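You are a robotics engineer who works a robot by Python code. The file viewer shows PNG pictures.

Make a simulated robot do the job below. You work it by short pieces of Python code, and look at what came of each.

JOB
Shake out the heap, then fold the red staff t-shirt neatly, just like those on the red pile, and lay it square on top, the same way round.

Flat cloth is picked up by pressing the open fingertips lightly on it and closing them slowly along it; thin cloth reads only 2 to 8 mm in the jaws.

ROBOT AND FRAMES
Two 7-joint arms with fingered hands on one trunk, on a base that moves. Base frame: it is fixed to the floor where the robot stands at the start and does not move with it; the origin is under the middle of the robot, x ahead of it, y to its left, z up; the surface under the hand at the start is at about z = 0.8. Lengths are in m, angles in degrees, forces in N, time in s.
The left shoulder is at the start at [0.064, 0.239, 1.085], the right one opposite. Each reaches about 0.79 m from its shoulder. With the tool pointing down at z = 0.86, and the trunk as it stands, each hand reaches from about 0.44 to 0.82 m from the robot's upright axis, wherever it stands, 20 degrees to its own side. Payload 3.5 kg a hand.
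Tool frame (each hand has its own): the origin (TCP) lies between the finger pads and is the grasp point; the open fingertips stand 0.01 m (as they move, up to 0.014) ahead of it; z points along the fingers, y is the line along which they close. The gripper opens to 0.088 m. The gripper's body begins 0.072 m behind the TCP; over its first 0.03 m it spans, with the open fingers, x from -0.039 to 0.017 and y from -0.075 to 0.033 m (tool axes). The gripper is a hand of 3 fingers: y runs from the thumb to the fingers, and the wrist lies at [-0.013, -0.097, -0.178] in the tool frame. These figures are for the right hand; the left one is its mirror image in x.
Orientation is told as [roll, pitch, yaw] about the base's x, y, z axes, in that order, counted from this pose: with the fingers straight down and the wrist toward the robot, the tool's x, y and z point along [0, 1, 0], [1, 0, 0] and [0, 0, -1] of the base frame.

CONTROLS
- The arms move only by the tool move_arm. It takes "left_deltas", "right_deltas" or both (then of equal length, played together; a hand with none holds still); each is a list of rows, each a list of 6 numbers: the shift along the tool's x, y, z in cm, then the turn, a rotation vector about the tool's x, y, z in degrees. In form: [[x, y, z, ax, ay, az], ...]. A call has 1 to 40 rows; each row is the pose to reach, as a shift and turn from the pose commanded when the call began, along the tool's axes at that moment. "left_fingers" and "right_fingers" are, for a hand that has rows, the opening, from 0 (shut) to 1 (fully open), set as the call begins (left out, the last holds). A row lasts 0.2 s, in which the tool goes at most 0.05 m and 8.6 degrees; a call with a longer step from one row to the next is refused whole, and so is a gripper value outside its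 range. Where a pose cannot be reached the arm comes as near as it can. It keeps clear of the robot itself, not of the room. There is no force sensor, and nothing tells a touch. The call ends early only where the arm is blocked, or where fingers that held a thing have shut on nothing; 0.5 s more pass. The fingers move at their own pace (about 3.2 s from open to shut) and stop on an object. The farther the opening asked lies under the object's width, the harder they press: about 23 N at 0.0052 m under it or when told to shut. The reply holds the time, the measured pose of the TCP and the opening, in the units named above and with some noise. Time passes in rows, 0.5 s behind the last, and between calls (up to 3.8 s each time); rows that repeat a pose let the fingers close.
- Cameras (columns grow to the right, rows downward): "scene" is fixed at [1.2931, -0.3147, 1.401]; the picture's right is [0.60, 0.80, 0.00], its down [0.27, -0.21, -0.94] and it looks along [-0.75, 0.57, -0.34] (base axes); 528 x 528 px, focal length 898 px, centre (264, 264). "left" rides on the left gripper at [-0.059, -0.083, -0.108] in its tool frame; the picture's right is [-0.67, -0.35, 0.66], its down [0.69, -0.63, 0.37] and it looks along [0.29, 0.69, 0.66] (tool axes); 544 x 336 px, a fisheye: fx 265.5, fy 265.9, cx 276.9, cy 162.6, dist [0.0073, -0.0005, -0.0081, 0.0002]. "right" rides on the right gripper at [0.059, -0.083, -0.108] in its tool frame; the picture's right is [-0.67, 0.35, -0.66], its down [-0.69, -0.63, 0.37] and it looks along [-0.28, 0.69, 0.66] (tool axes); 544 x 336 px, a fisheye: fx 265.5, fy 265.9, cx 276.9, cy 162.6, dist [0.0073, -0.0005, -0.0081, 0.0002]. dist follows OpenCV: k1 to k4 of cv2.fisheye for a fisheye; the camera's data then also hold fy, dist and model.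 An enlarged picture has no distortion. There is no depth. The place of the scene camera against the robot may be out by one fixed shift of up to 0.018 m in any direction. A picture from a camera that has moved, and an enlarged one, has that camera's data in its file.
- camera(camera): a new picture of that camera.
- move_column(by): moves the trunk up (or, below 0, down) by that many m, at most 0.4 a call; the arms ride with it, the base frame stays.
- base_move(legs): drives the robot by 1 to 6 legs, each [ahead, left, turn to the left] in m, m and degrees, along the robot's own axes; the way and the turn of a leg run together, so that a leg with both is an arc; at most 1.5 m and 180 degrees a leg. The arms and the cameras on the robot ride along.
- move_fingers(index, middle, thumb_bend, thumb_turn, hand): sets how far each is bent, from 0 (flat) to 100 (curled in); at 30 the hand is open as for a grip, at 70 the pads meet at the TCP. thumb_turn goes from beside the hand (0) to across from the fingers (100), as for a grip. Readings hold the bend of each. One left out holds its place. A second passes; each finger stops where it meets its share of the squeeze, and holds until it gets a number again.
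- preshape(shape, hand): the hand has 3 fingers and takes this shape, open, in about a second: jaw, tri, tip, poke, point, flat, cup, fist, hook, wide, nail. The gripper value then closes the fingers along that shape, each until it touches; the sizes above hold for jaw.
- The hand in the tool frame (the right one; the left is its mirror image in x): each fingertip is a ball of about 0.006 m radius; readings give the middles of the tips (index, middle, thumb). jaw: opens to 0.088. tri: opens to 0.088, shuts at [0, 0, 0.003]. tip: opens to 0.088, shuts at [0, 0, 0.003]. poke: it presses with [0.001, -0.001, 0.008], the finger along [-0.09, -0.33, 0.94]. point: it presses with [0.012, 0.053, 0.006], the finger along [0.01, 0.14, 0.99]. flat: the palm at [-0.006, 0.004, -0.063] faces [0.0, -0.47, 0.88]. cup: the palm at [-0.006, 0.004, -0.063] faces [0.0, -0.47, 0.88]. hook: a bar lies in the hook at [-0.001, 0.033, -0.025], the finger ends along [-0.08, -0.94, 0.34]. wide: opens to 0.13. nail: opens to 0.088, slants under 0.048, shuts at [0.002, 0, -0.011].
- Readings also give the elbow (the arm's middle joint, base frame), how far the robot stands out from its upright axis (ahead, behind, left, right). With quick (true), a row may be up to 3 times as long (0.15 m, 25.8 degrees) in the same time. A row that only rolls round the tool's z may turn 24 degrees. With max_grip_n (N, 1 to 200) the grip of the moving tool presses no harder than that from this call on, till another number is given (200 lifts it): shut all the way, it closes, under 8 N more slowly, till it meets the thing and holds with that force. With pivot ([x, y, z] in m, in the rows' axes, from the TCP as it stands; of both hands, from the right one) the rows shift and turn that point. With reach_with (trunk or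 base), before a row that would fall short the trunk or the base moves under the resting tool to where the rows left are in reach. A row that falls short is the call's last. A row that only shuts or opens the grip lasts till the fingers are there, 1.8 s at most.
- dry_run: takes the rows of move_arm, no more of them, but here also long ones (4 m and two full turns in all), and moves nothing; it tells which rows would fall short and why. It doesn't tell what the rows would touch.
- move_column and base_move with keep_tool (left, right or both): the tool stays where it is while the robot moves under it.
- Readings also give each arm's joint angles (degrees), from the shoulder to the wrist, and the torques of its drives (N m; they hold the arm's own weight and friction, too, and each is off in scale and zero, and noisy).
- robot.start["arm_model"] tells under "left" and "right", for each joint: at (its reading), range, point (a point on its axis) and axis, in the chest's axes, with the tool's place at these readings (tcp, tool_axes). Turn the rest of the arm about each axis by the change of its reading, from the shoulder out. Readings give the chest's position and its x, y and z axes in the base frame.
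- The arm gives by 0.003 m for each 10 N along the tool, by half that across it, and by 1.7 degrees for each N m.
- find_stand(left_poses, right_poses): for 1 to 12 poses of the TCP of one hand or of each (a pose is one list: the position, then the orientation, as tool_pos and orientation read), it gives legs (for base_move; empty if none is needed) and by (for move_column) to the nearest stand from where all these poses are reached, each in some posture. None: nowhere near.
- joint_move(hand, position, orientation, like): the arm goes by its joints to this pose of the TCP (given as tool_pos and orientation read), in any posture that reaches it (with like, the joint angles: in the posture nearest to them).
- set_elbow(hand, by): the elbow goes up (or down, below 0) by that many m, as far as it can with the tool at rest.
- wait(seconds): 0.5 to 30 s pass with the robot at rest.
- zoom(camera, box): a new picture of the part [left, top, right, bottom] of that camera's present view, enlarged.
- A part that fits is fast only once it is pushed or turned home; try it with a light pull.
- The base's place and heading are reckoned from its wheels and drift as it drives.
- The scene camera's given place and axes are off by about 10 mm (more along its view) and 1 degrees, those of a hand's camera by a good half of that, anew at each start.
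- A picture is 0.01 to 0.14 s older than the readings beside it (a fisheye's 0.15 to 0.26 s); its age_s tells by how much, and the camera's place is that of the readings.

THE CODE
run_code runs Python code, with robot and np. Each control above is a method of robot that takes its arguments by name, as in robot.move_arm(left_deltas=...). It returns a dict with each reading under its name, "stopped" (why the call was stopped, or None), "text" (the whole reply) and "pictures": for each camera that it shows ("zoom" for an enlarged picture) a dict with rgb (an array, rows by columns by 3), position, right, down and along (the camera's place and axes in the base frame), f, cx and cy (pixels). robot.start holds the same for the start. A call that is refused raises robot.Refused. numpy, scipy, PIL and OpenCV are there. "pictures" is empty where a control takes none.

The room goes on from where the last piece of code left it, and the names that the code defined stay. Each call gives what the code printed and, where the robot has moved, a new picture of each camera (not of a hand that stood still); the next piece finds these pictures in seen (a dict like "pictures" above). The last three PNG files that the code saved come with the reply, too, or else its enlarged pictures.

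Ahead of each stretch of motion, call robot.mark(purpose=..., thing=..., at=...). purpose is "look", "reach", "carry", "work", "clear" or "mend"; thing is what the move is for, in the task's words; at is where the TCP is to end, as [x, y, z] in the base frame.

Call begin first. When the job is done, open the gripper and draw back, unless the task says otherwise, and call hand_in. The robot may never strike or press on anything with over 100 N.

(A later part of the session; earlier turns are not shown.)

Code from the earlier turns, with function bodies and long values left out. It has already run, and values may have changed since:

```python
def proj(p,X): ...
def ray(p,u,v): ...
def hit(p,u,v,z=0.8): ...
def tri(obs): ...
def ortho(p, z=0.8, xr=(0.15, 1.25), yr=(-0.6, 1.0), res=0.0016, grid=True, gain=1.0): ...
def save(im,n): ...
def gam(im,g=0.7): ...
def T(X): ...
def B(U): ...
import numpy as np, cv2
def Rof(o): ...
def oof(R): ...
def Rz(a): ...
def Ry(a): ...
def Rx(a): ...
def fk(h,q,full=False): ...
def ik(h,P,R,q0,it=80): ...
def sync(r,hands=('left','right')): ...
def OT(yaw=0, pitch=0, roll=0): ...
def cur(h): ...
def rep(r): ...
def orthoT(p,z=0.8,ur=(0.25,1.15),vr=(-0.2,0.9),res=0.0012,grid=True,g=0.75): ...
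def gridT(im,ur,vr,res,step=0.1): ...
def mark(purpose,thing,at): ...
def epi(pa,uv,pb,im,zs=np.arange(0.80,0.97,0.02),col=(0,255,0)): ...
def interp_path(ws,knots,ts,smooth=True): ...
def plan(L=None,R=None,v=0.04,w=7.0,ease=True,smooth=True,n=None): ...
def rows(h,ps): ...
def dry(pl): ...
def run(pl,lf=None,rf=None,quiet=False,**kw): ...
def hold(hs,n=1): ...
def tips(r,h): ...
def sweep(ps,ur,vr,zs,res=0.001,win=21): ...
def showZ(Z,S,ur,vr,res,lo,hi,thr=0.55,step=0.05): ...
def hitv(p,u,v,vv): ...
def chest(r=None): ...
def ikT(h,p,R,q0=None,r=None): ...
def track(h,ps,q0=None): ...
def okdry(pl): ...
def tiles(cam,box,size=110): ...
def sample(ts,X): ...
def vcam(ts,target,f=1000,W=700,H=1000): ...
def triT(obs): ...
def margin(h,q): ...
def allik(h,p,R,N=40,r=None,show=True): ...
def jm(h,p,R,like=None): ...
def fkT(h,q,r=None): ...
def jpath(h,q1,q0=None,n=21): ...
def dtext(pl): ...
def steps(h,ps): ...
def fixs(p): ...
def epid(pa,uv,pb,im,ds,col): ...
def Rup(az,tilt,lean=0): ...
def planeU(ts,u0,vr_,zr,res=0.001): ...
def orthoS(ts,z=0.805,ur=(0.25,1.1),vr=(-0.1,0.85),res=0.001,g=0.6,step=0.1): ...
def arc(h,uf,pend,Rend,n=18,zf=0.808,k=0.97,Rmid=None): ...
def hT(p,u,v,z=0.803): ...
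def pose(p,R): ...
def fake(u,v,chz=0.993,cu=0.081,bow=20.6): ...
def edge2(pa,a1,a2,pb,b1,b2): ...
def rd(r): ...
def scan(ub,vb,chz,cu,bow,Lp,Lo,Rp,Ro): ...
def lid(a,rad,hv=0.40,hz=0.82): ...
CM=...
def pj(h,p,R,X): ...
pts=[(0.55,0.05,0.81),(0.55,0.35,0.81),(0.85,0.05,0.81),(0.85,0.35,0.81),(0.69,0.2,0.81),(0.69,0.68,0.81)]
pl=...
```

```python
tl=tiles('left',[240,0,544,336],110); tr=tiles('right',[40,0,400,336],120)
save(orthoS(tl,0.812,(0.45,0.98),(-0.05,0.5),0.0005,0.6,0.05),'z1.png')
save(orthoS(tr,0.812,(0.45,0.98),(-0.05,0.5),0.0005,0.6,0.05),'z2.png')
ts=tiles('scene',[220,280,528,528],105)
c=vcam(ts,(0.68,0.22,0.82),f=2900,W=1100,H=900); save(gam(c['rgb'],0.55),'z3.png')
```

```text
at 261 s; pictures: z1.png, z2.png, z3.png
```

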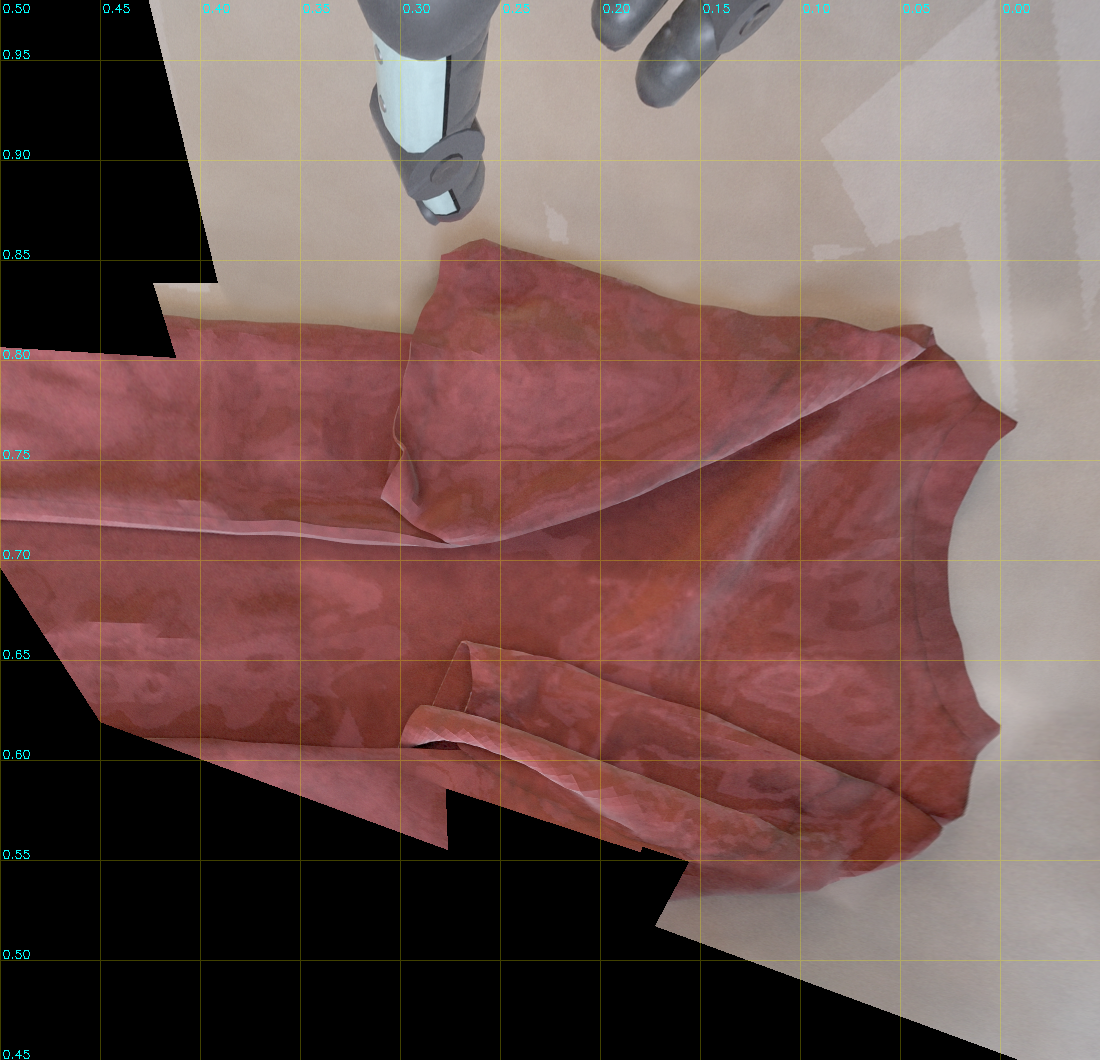

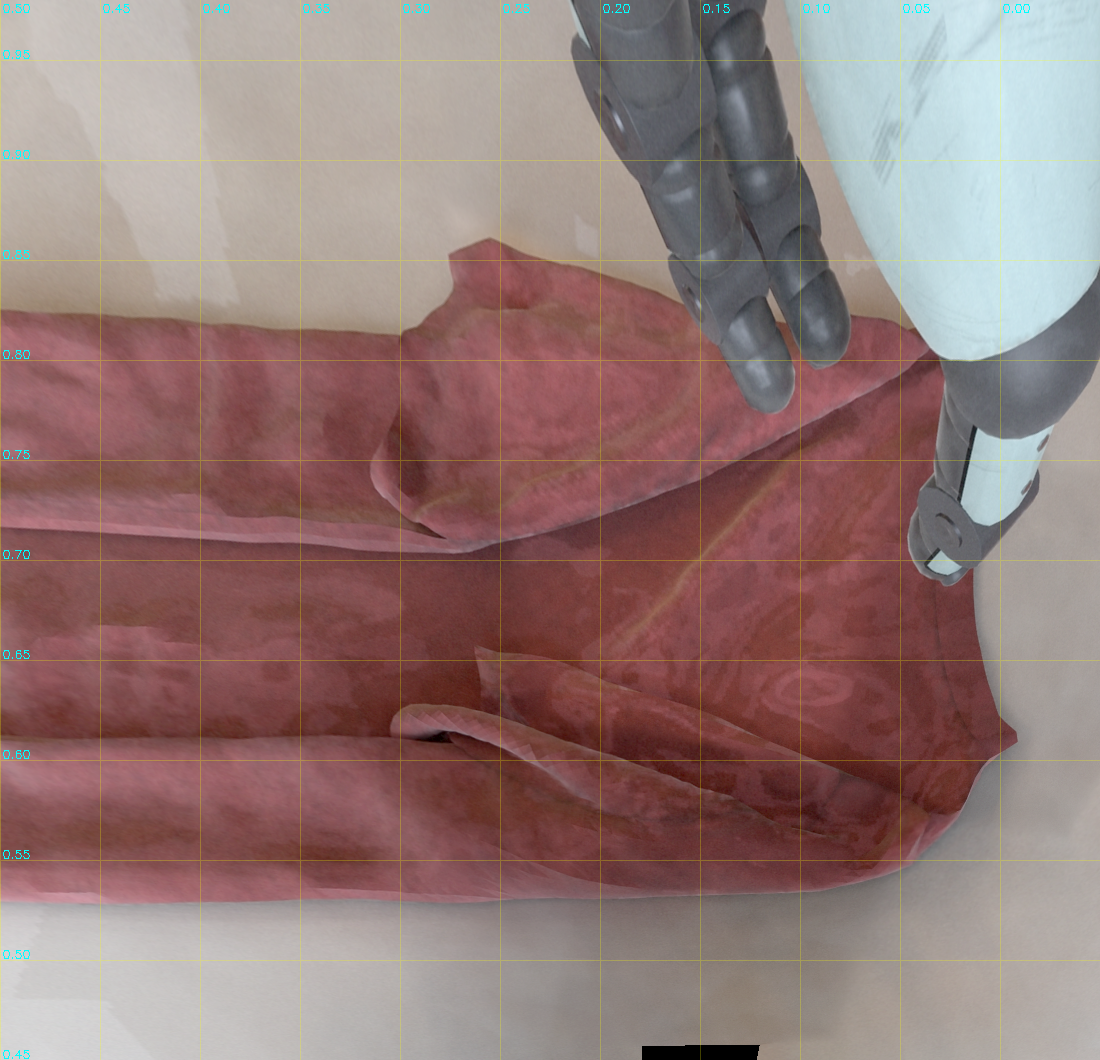

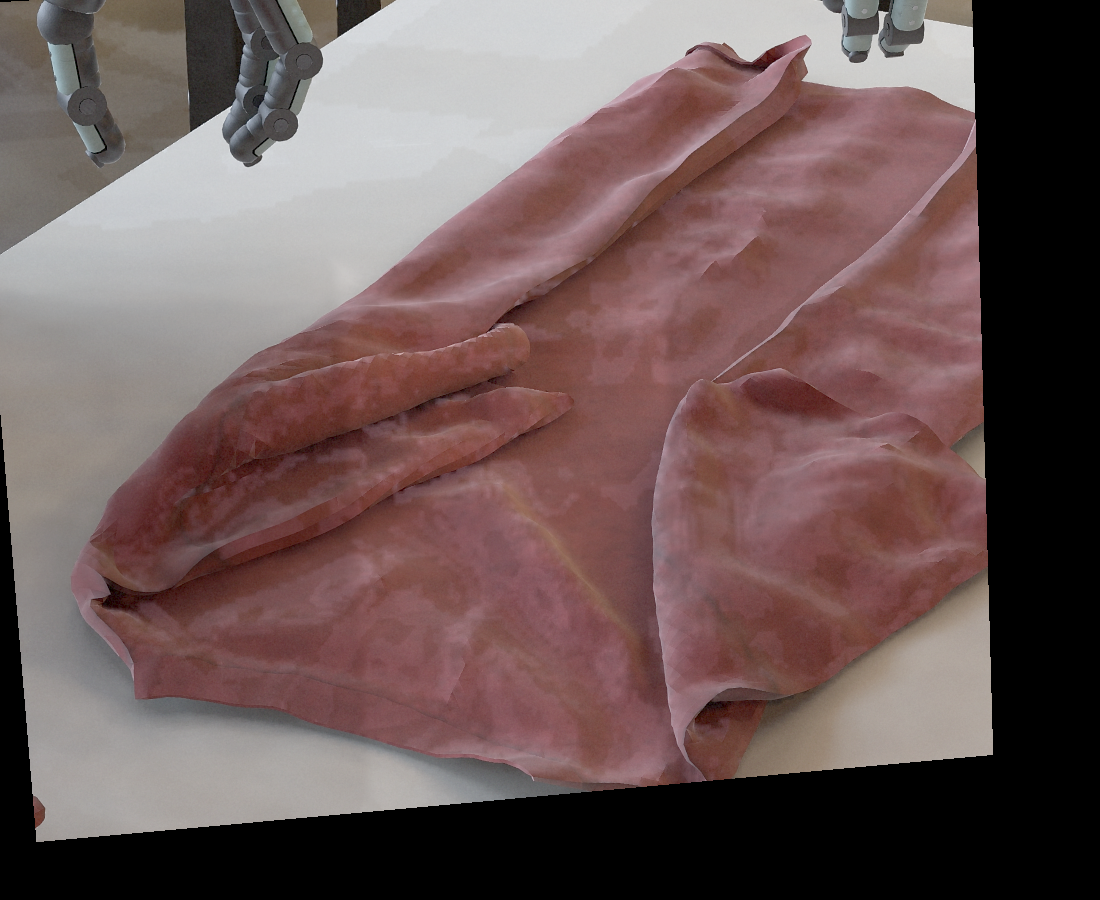

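```python
def op(u,v,z=0.812): return np.array([u,v,z])
def tri2(pl_,pr_,z=0.812):
    # same feature located in the left and right top views
    a0=T(tl[0]['position']); b0=T(tr[0]['position']); da=op(*pl_,z)-a0; db=op(*pr_,z)-b0
    t=np.linalg.lstsq(np.c_[da,-db],b0-a0,rcond=None)[0]; A_=a0+t[0]*da; B_=b0+t[1]*db
    return ((A_+B_)/2).round(4),round(np.linalg.norm(A_-B_),4)
def px(x,y,u1=0.98,v1=0.5,res=0.0005): return (u1-y*res,v1-x*res)
print('A tip',tri2(px(484,239),px(490,238)),tri2(px(441,255),px(449,256)))
print('B tip',tri2(px(463,642),px(477,647)))
print('neck near',tri2(px(1000,727),px(1017,739)))
print('underarm A',tri2(px(450,545),px(452,545)))
print('roll end',tri2(px(403,735),px(392,725)))
a=vcam(tl,(0.64,0.24,0.81),f=1800,W=900,H=900); b=vcam(tr,(0.64,0.24,0.81),f=2200,W=900,H=900)
save(np.hstack([gam(a['rgb'],0.55),gam(b['rgb'],0.55)]),'z1.png')
save(orthoS(ts,0.808,(0.45,0.98),(-0.05,0.8),0.0008,0.6,0.05),'z2.png')
for name,L,R in [('X-A',[((0.85,0.25,0.9),OT(-25)),((0.85,0.25,0.811),OT(-25)),((0.74,0.2,0.92),OT(0)),((0.63,0.16,0.83),OT(25))],[((0.55,-0.12,1.0),OT(45))]*4),
                 ('X-B',[((0.75,0.48,1.0),OT(-55))]*4,[((0.643,0.245,0.9),OT(0)),((0.643,0.245,0.812),OT(0)),((0.7,0.21,0.86),OT(-15)),((0.77,0.155,0.83),OT(-35))]),
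                 ('Y-A',[((0.72,0.48,1.0),OT(-55))]*4,[((0.85,0.25,0.9),OT(0)),((0.85,0.25,0.811),OT(0)),((0.74,0.2,0.92),OT(25)),((0.63,0.16,0.83),OT(50))]),
                 ('Y-B',[((0.643,0.245,0.9),OT(-15)),((0.643,0.245,0.812),OT(-15)),((0.7,0.21,0.86),OT(-35)),((0.77,0.155,0.83),OT(-55))],[((0.58,-0.02,1.0),OT(45))]*4)]:
    pl=plan(L=L,R=R,smooth=False); print(name,dtext(pl)['text'].split('\n')[0][:250])
    for h in pl:
        tk=track(h,pl[h]); print('   ',h,np.round(tk[len(tk)//2][0]).astype(int).tolist(),np.round(tk[-1][0]).astype(int).tolist())
```

```text
A tip (array([0.8631, 0.257 , 0.8093]), np.float64(0.0018)) (array([0.8557, 0.2786, 0.808 ]), np.float64(0.0016))
B tip (array([0.6594, 0.267 , 0.8051]), np.float64(0.0019))
neck near (array([ 0.6144, -0.0105,  0.8019]), np.float64(0.0003))
underarm A (array([0.7078, 0.2747, 0.8112]), np.float64(0.0006))
roll end (array([0.6144, 0.2985, 0.8188]), np.float64(0.001))
X-A every row is in reach
    left [89, 50, -51, 83, 85, -84, 57] [115, 44, -83, 119, 111, -127, 170]
    right [125, 109, -73, 129, 141, -77, 28] [125, 109, -73, 129, 141, -77, 28]
X-B every row is in reach
    left [89, 77, -30, 68, 142, -114, 1] [89, 77, -30, 68, 142, -114, 1]
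    right [139, 19, -100, 92, 103, -83, 129] [132, 16, -110, 64, 116, -92, 136]
Y-A right hand would fall short: row 9, 10, 11, 12 (row 9: the arm would meet the robot's body; short by 0.008 m and 1.0 degrees; another posture of the arm reaches the last pose; with reach_with the robot looks for a place from which the rows are in rea
    left [84, 83, -28, 77, 145, -111, 3] [84, 83, -28, 77, 145, -111, 3]
    right [122, -6, -91, 11, 104, -71, 67] [118, 47, -89, 113, 86, -58, 67]
Y-B every row is in reach
    left [85, 69, -57, 131, 83, -95, 98] [90, 45, -51, 85, 99, -78, 24]
    right [128, 87, -74, 127, 128, -75, 48] [128, 87, -74, 127, 128, -75, 48]
at 261 s; pictures: scene, z1.png, z2.png
```

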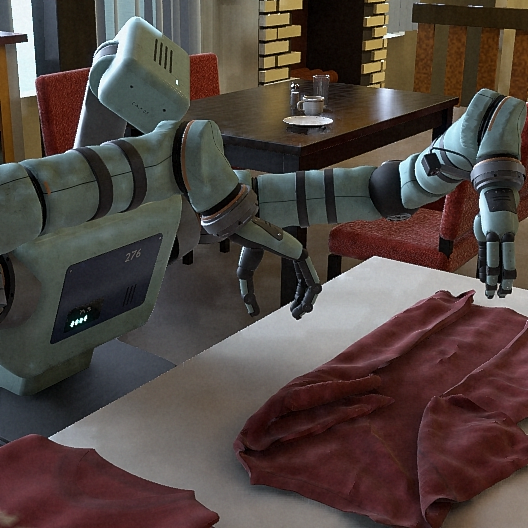

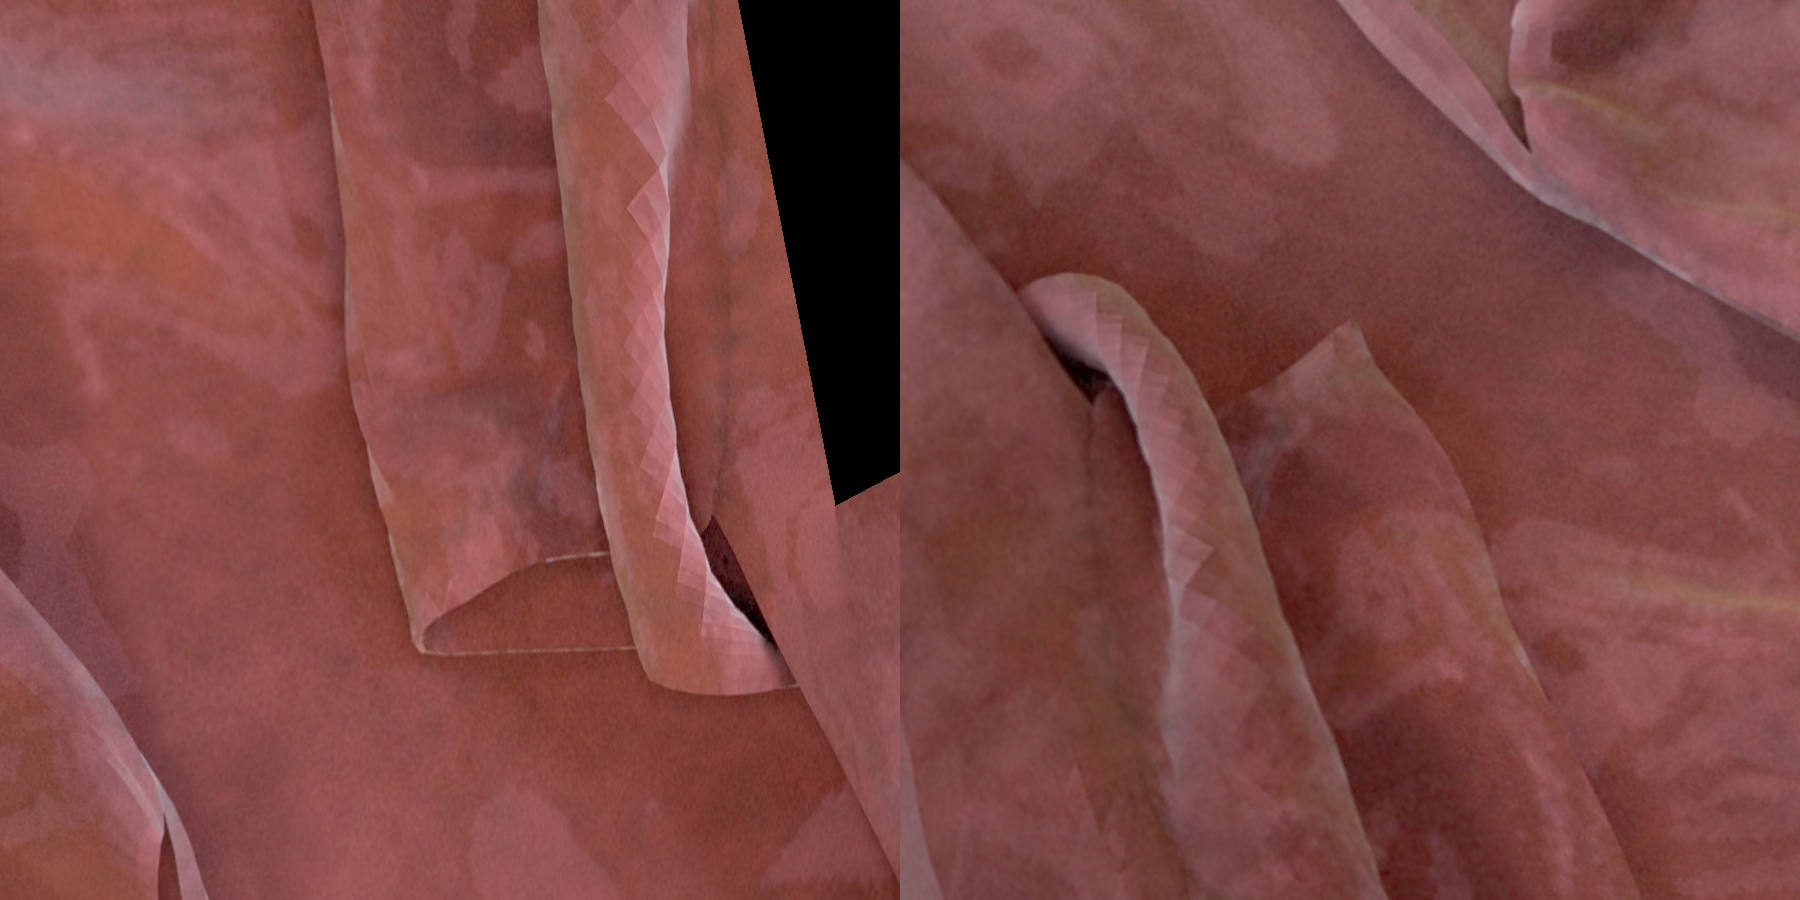

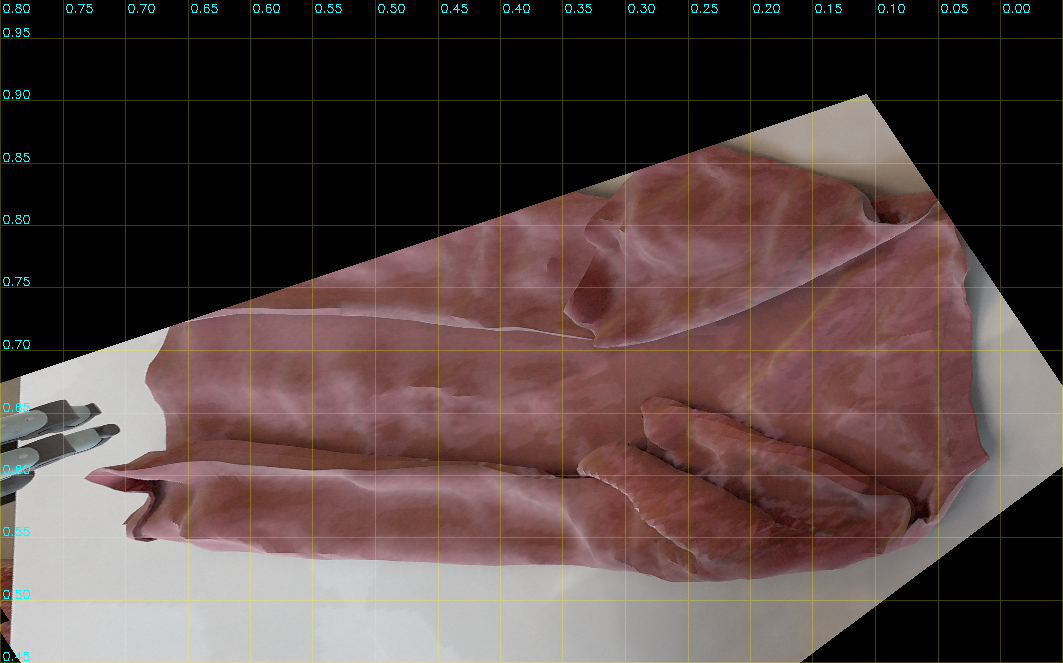

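```python
for o in [(0,-20),(0,-10),(10,-15),(-5,-25)]:
    pl=plan(L=[((0.85,0.25,0.9),OT(-18)),((0.85,0.25,0.811),OT(-18)),((0.74,0.2,0.92),OT(-10,-8)),((0.628,0.158,0.825),OT(*o))],R=[((0.58,-0.05,0.99),OT(45))]*4,smooth=False)
    print(o,dtext(pl)['text'].split('\n')[0][:250],np.round(track('left',pl['left'])[-1][0]).astype(int).tolist())
mark('mend','red staff t-shirt: far sleeve, to lay it flat on the back',(0.852,0.25,0.811))
pl=plan(L=[((0.84,0.255,0.90),OT(-25)),((0.852,0.25,0.84),OT(-18))],R=[((0.588,-0.02,0.995),OT(43)),((0.58,-0.05,0.99),OT(45))])
if okdry(pl): r=run(pl,lf=0.44)
rd(r)
```

```text
(0, -20) every row is in reach [96, 45, -75, 135, 79, -137, 154]
(0, -10) every row is in reach [100, 48, -73, 131, 86, -126, 146]
(10, -15) every row is in reach [107, 43, -81, 130, 95, -138, 169]
(-5, -25) every row is in reach [89, 46, -72, 138, 66, -133, 145]
t=263.2 stopped=None
 left: uvz=[0.8526 0.2478 0.84  ] rpy=[  0.3   0.  -17.9] w=0.0386 q=[92, 48, -51, 76, 85, -82, 53] elbow=[0.54 0.47 0.96]
 right: uvz=[ 0.5802 -0.0529  0.9894] rpy=[ 0.3 -0.1 44.9] w=0.035 q=[124, 94, -72, 128, 130, -74, 41] elbow=[ 0.37 -0.37  1.11]
 base uv=[0.119 0.127] hd=-1.3 trunk=[-0.089, 0.366] chest=[0.201 0.122 0.996] bow=20.3
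left cmd [0.852 0.25  0.84 ] meas [0.8526 0.2478 0.84  ] tips [[0.8757, 0.235, 0.8369], [0.8792, 0.2481, 0.8373], [0.8275, 0.256, 0.8378]] w 0.0386 tq [12.2, 4.37, 8.03, 1.09, -0.12, 0.25, 0.12]
right cmd [ 0.58 -0.05  0.99] meas [ 0.5802 -0.0529  0.9894] tips [[0.5928, -0.0334, 0.9863], [0.6023, -0.0426, 0.9862], [0.5628, -0.0703, 0.9876]] w 0.035 tq [7.95, 0.91, 5.13, -3.69, 0.07, 0.05, -0.03]
at 263 s; pictures: scene, right, left
```

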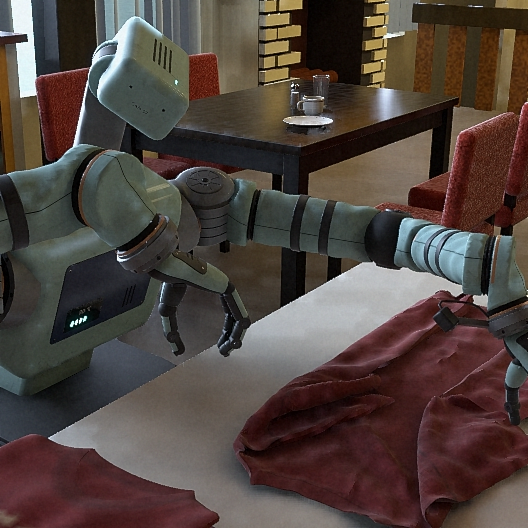

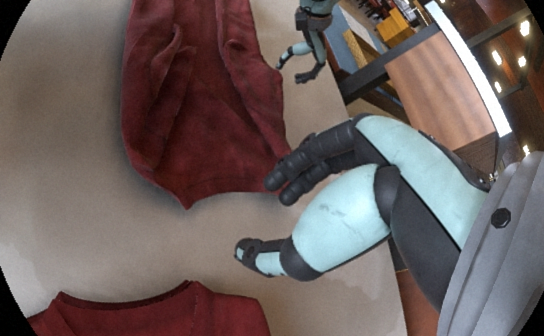

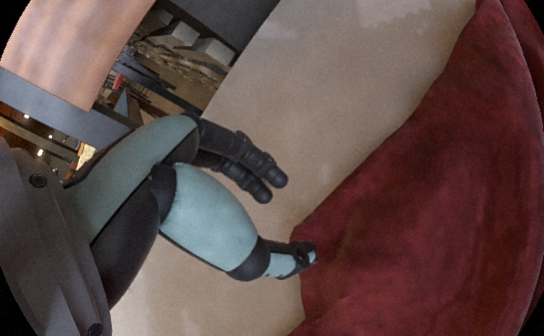

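```python
Rr=OT(-18); y=Rr[:,1]
p=np.array([0.854,0.25,0.8100])
r=run(plan(L=[(p,Rr)],v=0.012),quiet=True); rd(r)
r=run(plan(L=[(p-0.012*y+[0,0,-0.0005],Rr)],n=8,ease=False),lf=0.0,quiet=True); rd(r)
r=run(plan(L=[((0.83,0.247,0.86),OT(-16,-3))],v=0.02))
```

```text
left cmd [0.854 0.25  0.81 ] meas [0.8542 0.2476 0.8105] tips [[0.8773, 0.2348, 0.8074], [0.8808, 0.2478, 0.8079], [0.8292, 0.2558, 0.8083]] w 0.0386 tq [12.15, 4.46, 7.59, 0.66, 0.1, 0.08, 0.11]
right cmd [ 0.58 -0.05  0.99] meas [ 0.5801 -0.0527  0.9895] tips [[0.5927, -0.0332, 0.9864], [0.6022, -0.0424, 0.9863], [0.5628, -0.0702, 0.9877]] w 0.035 tq [7.81, 0.8, 5.19, -3.53, -0.01, 0.17, -0.02]
left cmd [0.8426 0.2537 0.8095] meas [0.8423 0.2509 0.8117] tips [[0.8409, 0.2454, 0.8092], [0.8479, 0.2588, 0.8077], [0.8317, 0.2546, 0.8079]] w 0.0 tq [10.19, 4.16, 5.84, -0.02, -0.01, -0.23, 0.07]
right cmd [ 0.58 -0.05  0.99] meas [ 0.5798 -0.053   0.9895] tips [[0.5925, -0.0335, 0.9864], [0.6019, -0.0427, 0.9863], [0.5625, -0.0704, 0.9877]] w 0.035 tq [7.83, 0.46, 5.21, -3.57, 0.05, 0.12, -0.02]
t=268.0 stopped=None
 left: uvz=[0.8303 0.2442 0.8602] rpy=[  0.3  -3.  -15.9] w=0.0 q=[91, 52, -51, 86, 83, -85, 62] elbow=[0.54 0.49 0.97]
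 right: uvz=[ 0.5803 -0.0527  0.9895] rpy=[ 0.3 -0.1 44.9] w=0.035 q=[124, 94, -72, 128, 130, -74, 41] elbow=[ 0.37 -0.37  1.11]
 base uv=[0.119 0.127] hd=-1.3 trunk=[-0.089, 0.366] chest=[0.201 0.122 0.996] bow=20.3
at 268 s; pictures: scene, left
```

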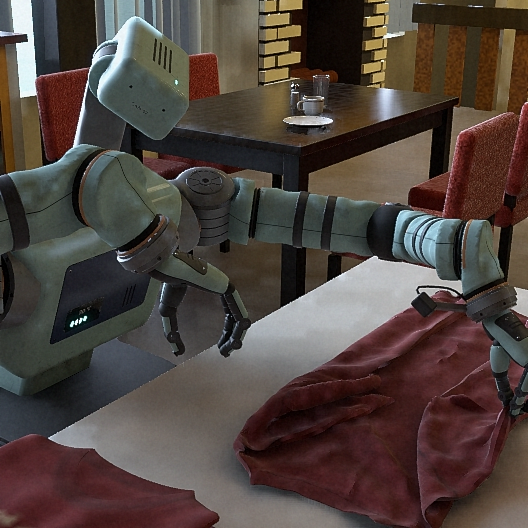

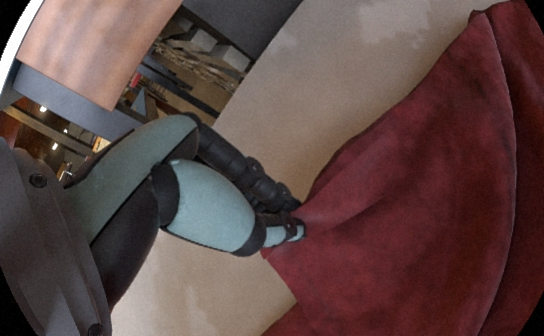

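```python
mark('work','red staff t-shirt: lay the far sleeve flat across the back',(0.635,0.163,0.83))
pl=plan(L=[((0.785,0.228,0.90),OT(-13,-7)),((0.735,0.205,0.912),OT(-9,-11)),((0.68,0.182,0.89),OT(-6,-15)),((0.638,0.164,0.835),OT(-3,-18))],v=0.028)
if okdry(pl): r=run(pl)
ts=tiles('scene',[220,280,528,528],105)
c=vcam(ts,(0.68,0.22,0.82),f=2900,W=1100,H=900); save(gam(c['rgb'],0.55),'z1.png')
tr=tiles('right',[80,0,330,230],120)
save(orthoS(tr,0.812,(0.45,0.98),(-0.05,0.5),0.0005,0.6,0.05),'z2.png')
```

```text
t=271.4 stopped=None
 left: uvz=[0.639  0.162  0.8344] rpy=[  0.1 -18.   -3.3] w=0.0 q=[95, 48, -70, 134, 76, -128, 143] elbow=[0.55 0.46 0.97]
 right: uvz=[ 0.5804 -0.053   0.9893] rpy=[ 0.3 -0.1 44.9] w=0.035 q=[124, 94, -72, 128, 130, -74, 41] elbow=[ 0.37 -0.37  1.11]
 base uv=[0.119 0.127] hd=-1.3 trunk=[-0.089, 0.366] chest=[0.201 0.122 0.996] bow=20.3
at 271 s; pictures: scene, left, z1.png, z2.png
```

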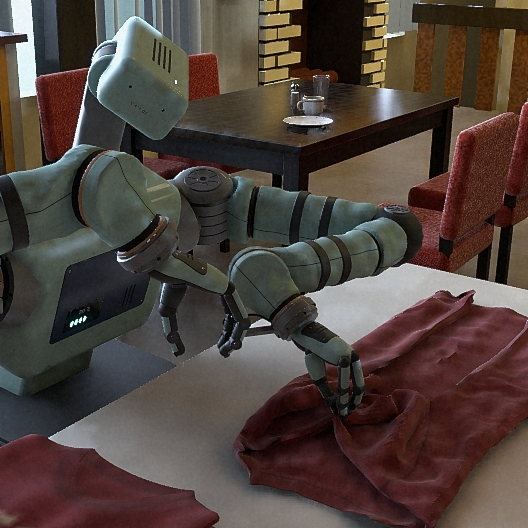

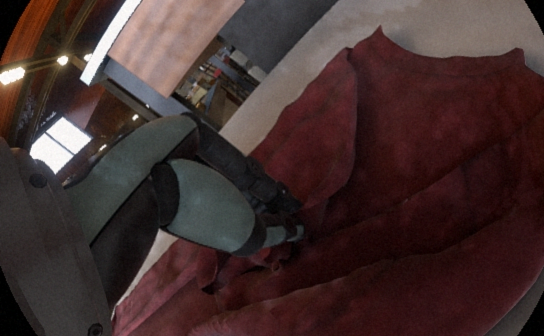

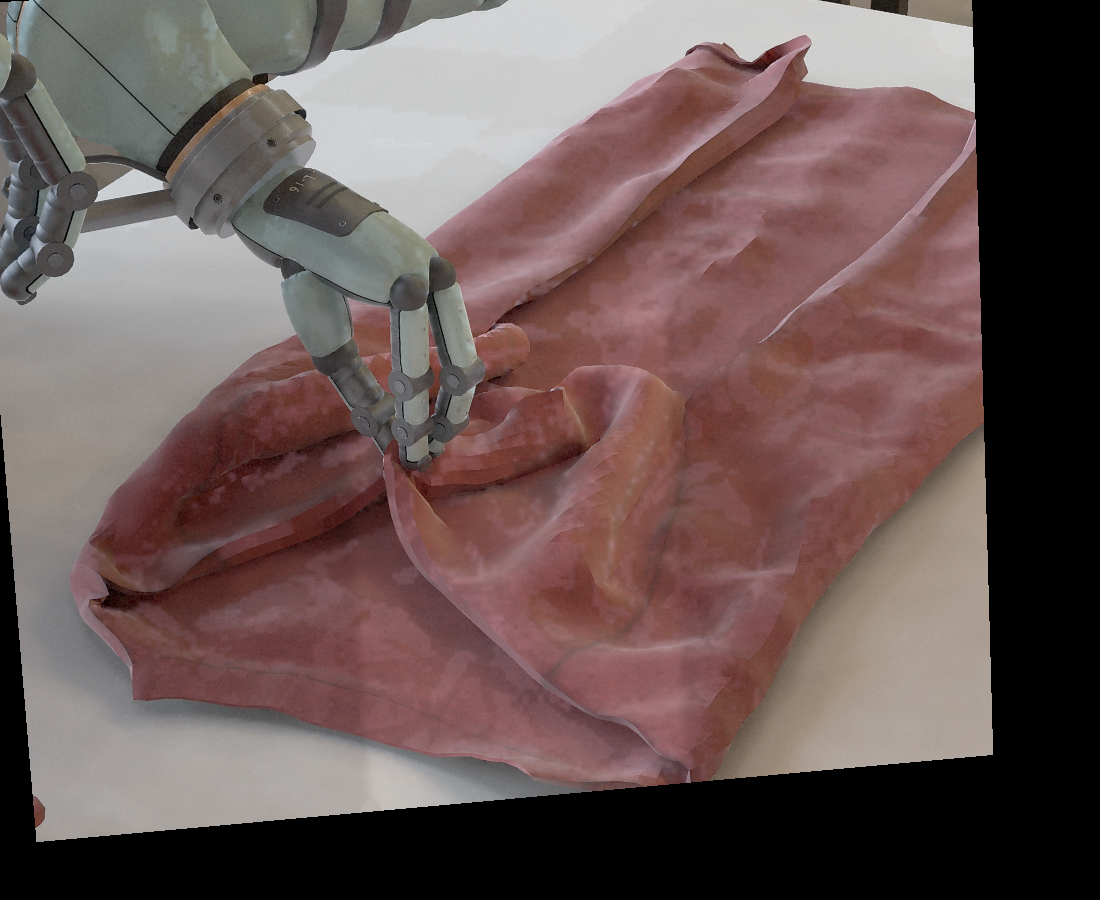

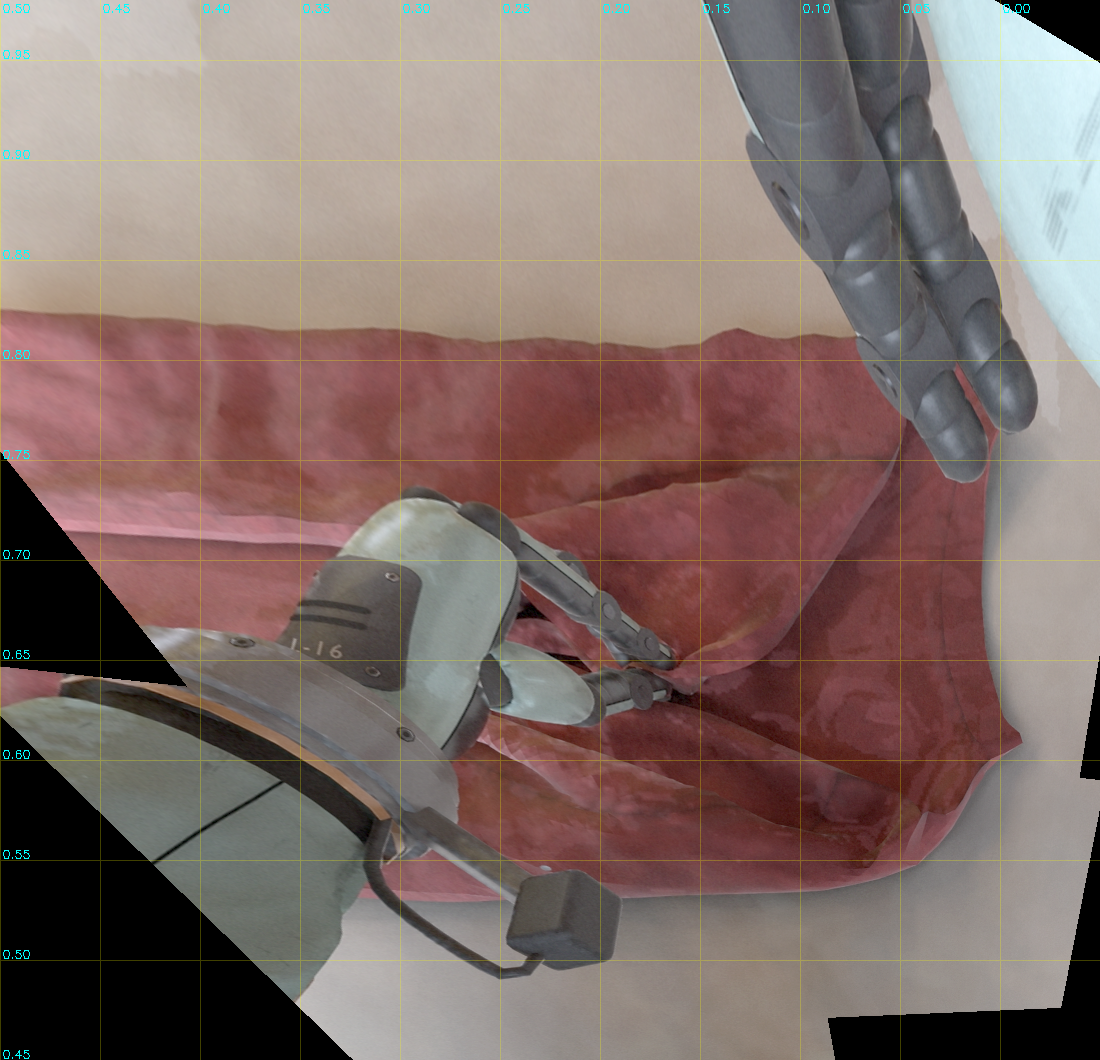

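```python
pl=plan(L=[((0.628,0.14,0.845),OT(5,-10)),((0.617,0.116,0.828),OT(13,-5))],v=0.018)
print(np.round(track('left',pl['left'])[-1][0]).astype(int).tolist())
if okdry(pl): r=run(pl)
ts=tiles('scene',[220,280,528,528],105)
c=vcam(ts,(0.68,0.22,0.82),f=2900,W=1100,H=900); save(gam(c['rgb'],0.55),'z1.png')
tr=tiles('right',[80,0,330,230],120)
save(orthoS(tr,0.812,(0.45,0.98),(-0.05,0.5),0.0005,0.6,0.05),'z2.png')
```

```text
[109, 36, -77, 120, 106, -136, 168]
t=273.1 stopped=None
 left: uvz=[0.6178 0.1137 0.8277] rpy=[ 0.2 -5.1 13.1] w=0.0 q=[113, 36, -80, 120, 106, -132, 168] elbow=[0.57 0.38 1.04]
 right: uvz=[ 0.5802 -0.0533  0.9894] rpy=[ 0.3 -0.1 44.9] w=0.035 q=[124, 94, -72, 128, 130, -74, 41] elbow=[ 0.37 -0.37  1.12]
 base uv=[0.119 0.127] hd=-1.3 trunk=[-0.089, 0.366] chest=[0.2   0.121 0.996] bow=20.3
at 273 s; pictures: scene, left, z1.png, z2.png
```

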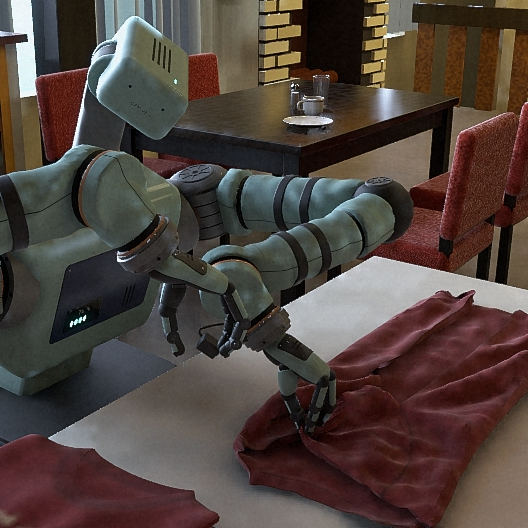

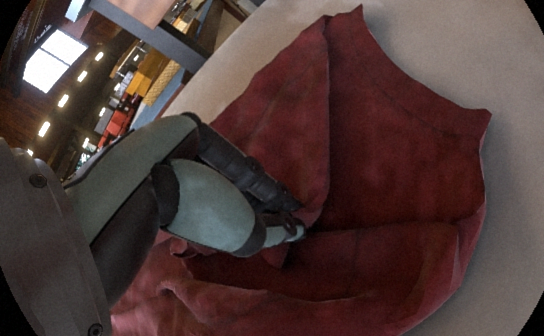

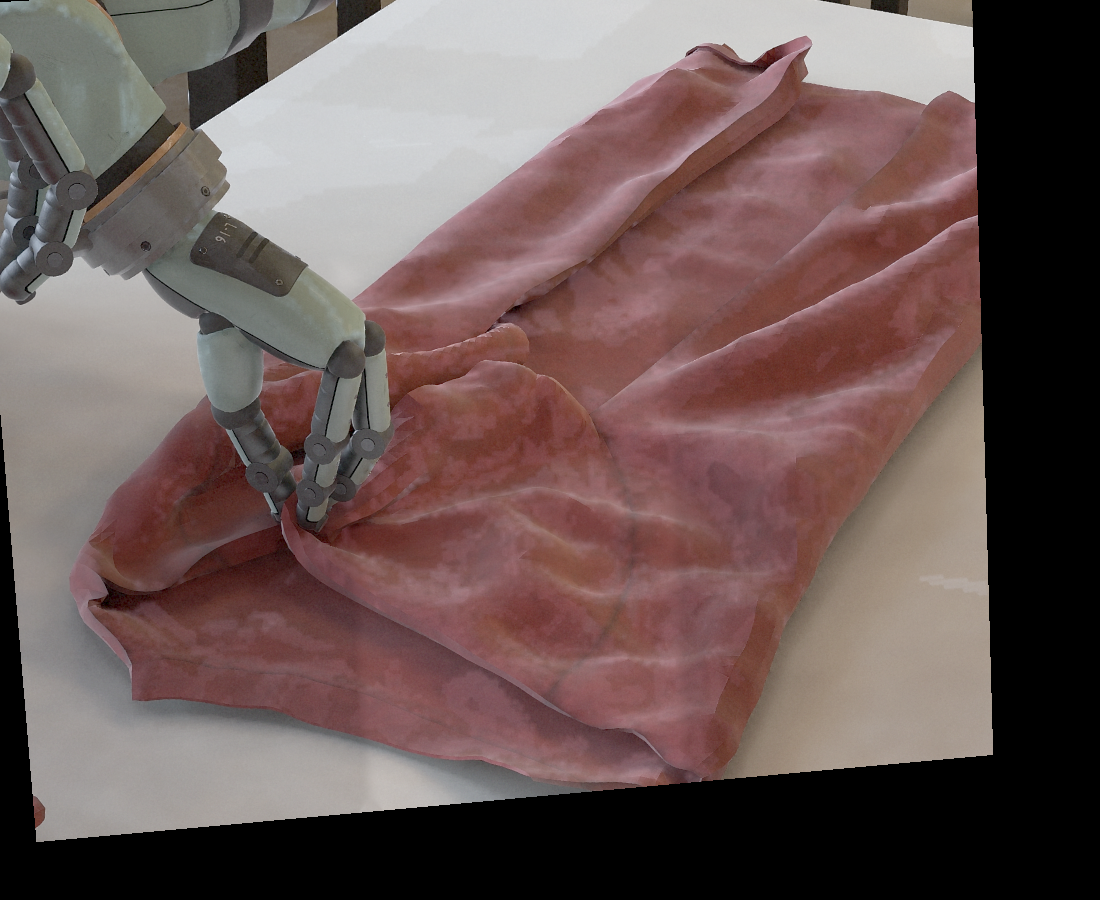

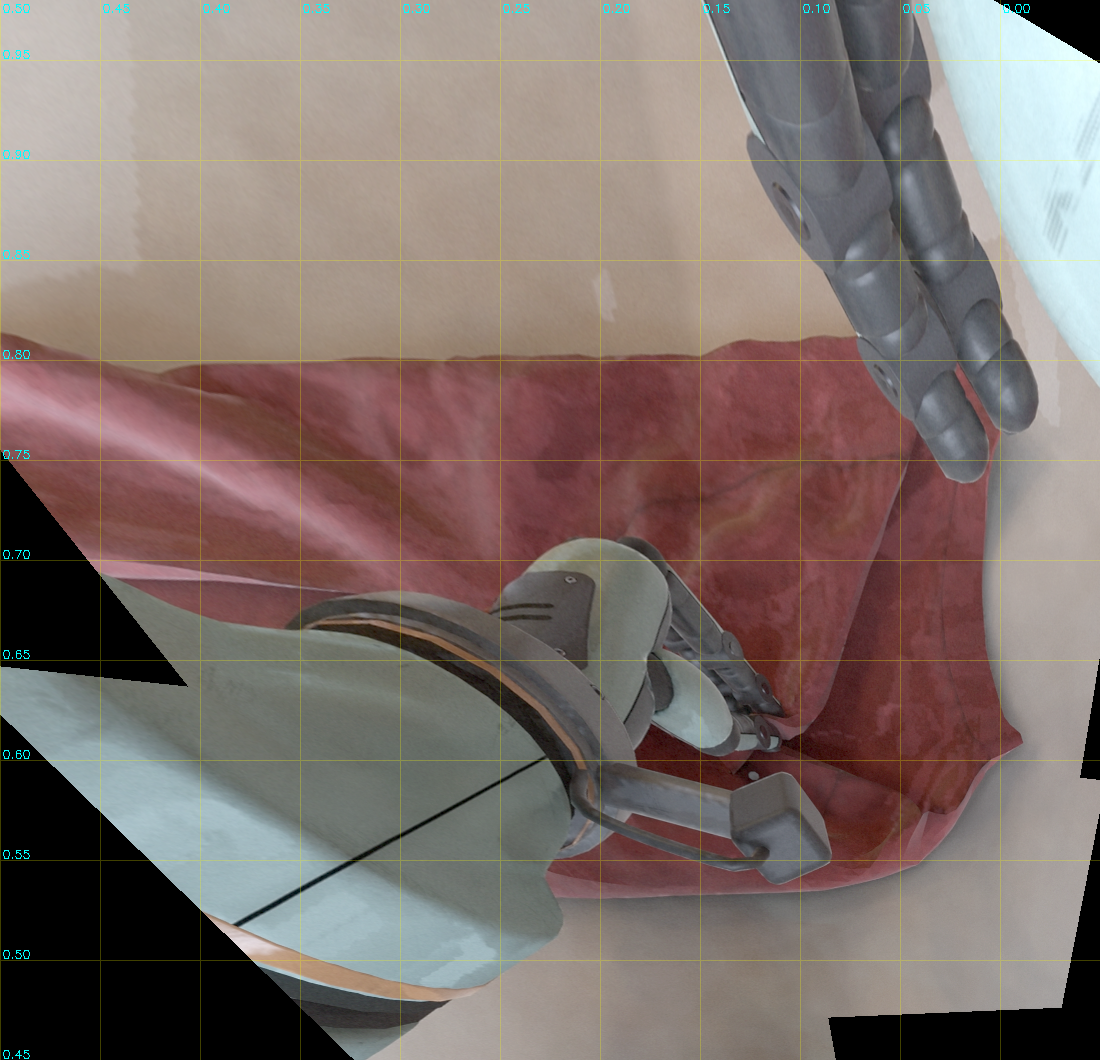

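```python
mark('clear','red staff t-shirt: let go of the far sleeve',(0.74,0.45,1.0))
r=run(plan(L=[((0.622,0.13,0.826),OT(11,-5))],n=3),quiet=True)
r=run(hold(('left',),4),lf=0.3,quiet=True)
pl=plan(L=[((0.617,0.128,0.875),OT(8,-4)),((0.66,0.26,0.97),OT(-25)),((0.76,0.47,1.0),OT(-55))],
        R=[((0.58,-0.05,0.99),OT(45)),((0.585,-0.02,0.99),OT(40)),((0.61,0.12,0.98),OT(25))])
if okdry(pl): r=run(pl,lf=0.4)
```

```text
t=279.7 stopped=None
 left: uvz=[0.7603 0.4685 0.9995] rpy=[  0.    0.  -54.9] w=0.0347 q=[86, 66, -11, 67, 135, -130, 14] elbow=[0.49 0.56 1.  ]
 right: uvz=[0.6098 0.1187 0.9794] rpy=[-0.1  0.3 25.2] w=0.035 q=[139, 56, -84, 117, 112, -82, 93] elbow=[ 0.48 -0.22  1.17]
 base uv=[0.118 0.127] hd=-1.3 trunk=[-0.089, 0.366] chest=[0.201 0.124 0.995] bow=20.4
at 280 s; pictures: scene, right, left
```

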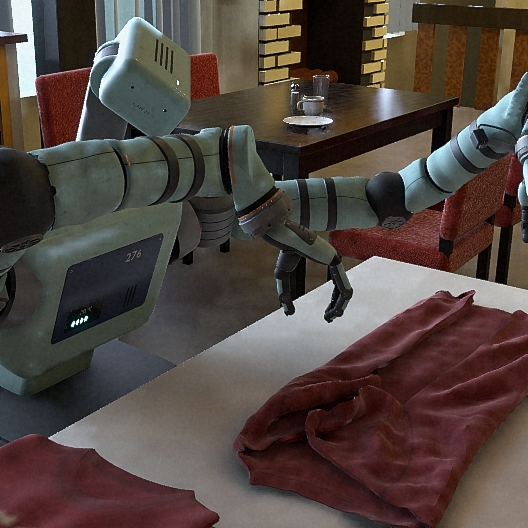

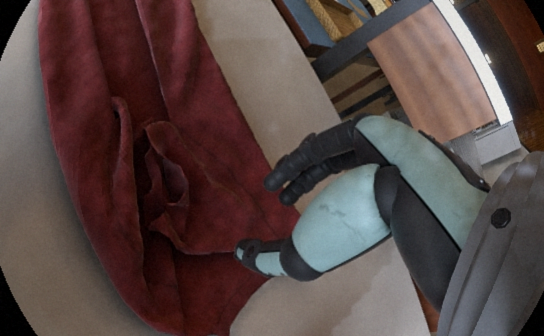

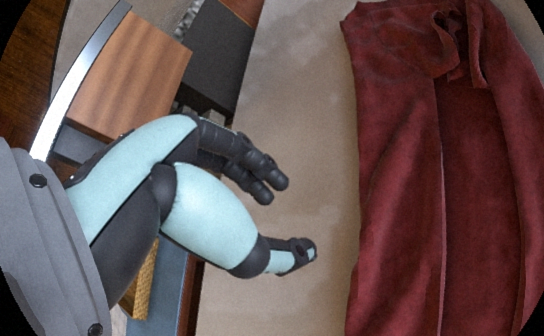

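```python
tl=tiles('left',[240,0,544,336],110); tr=tiles('right',[40,0,400,336],120)
save(np.vstack([np.array(orthoS(tl,0.812,(0.48,0.90),(-0.05,0.75),0.0006,0.6,0.05)),np.array(orthoS(tr,0.812,(0.48,0.90),(-0.05,0.75),0.0006,0.6,0.05))]),'z1.png')
ts=tiles('scene',[220,280,528,528],105)
c=vcam(ts,(0.68,0.22,0.82),f=2900,W=1100,H=900); save(gam(c['rgb'],0.55),'z3.png')
```

```text
at 280 s; pictures: z1.png, z3.png
```

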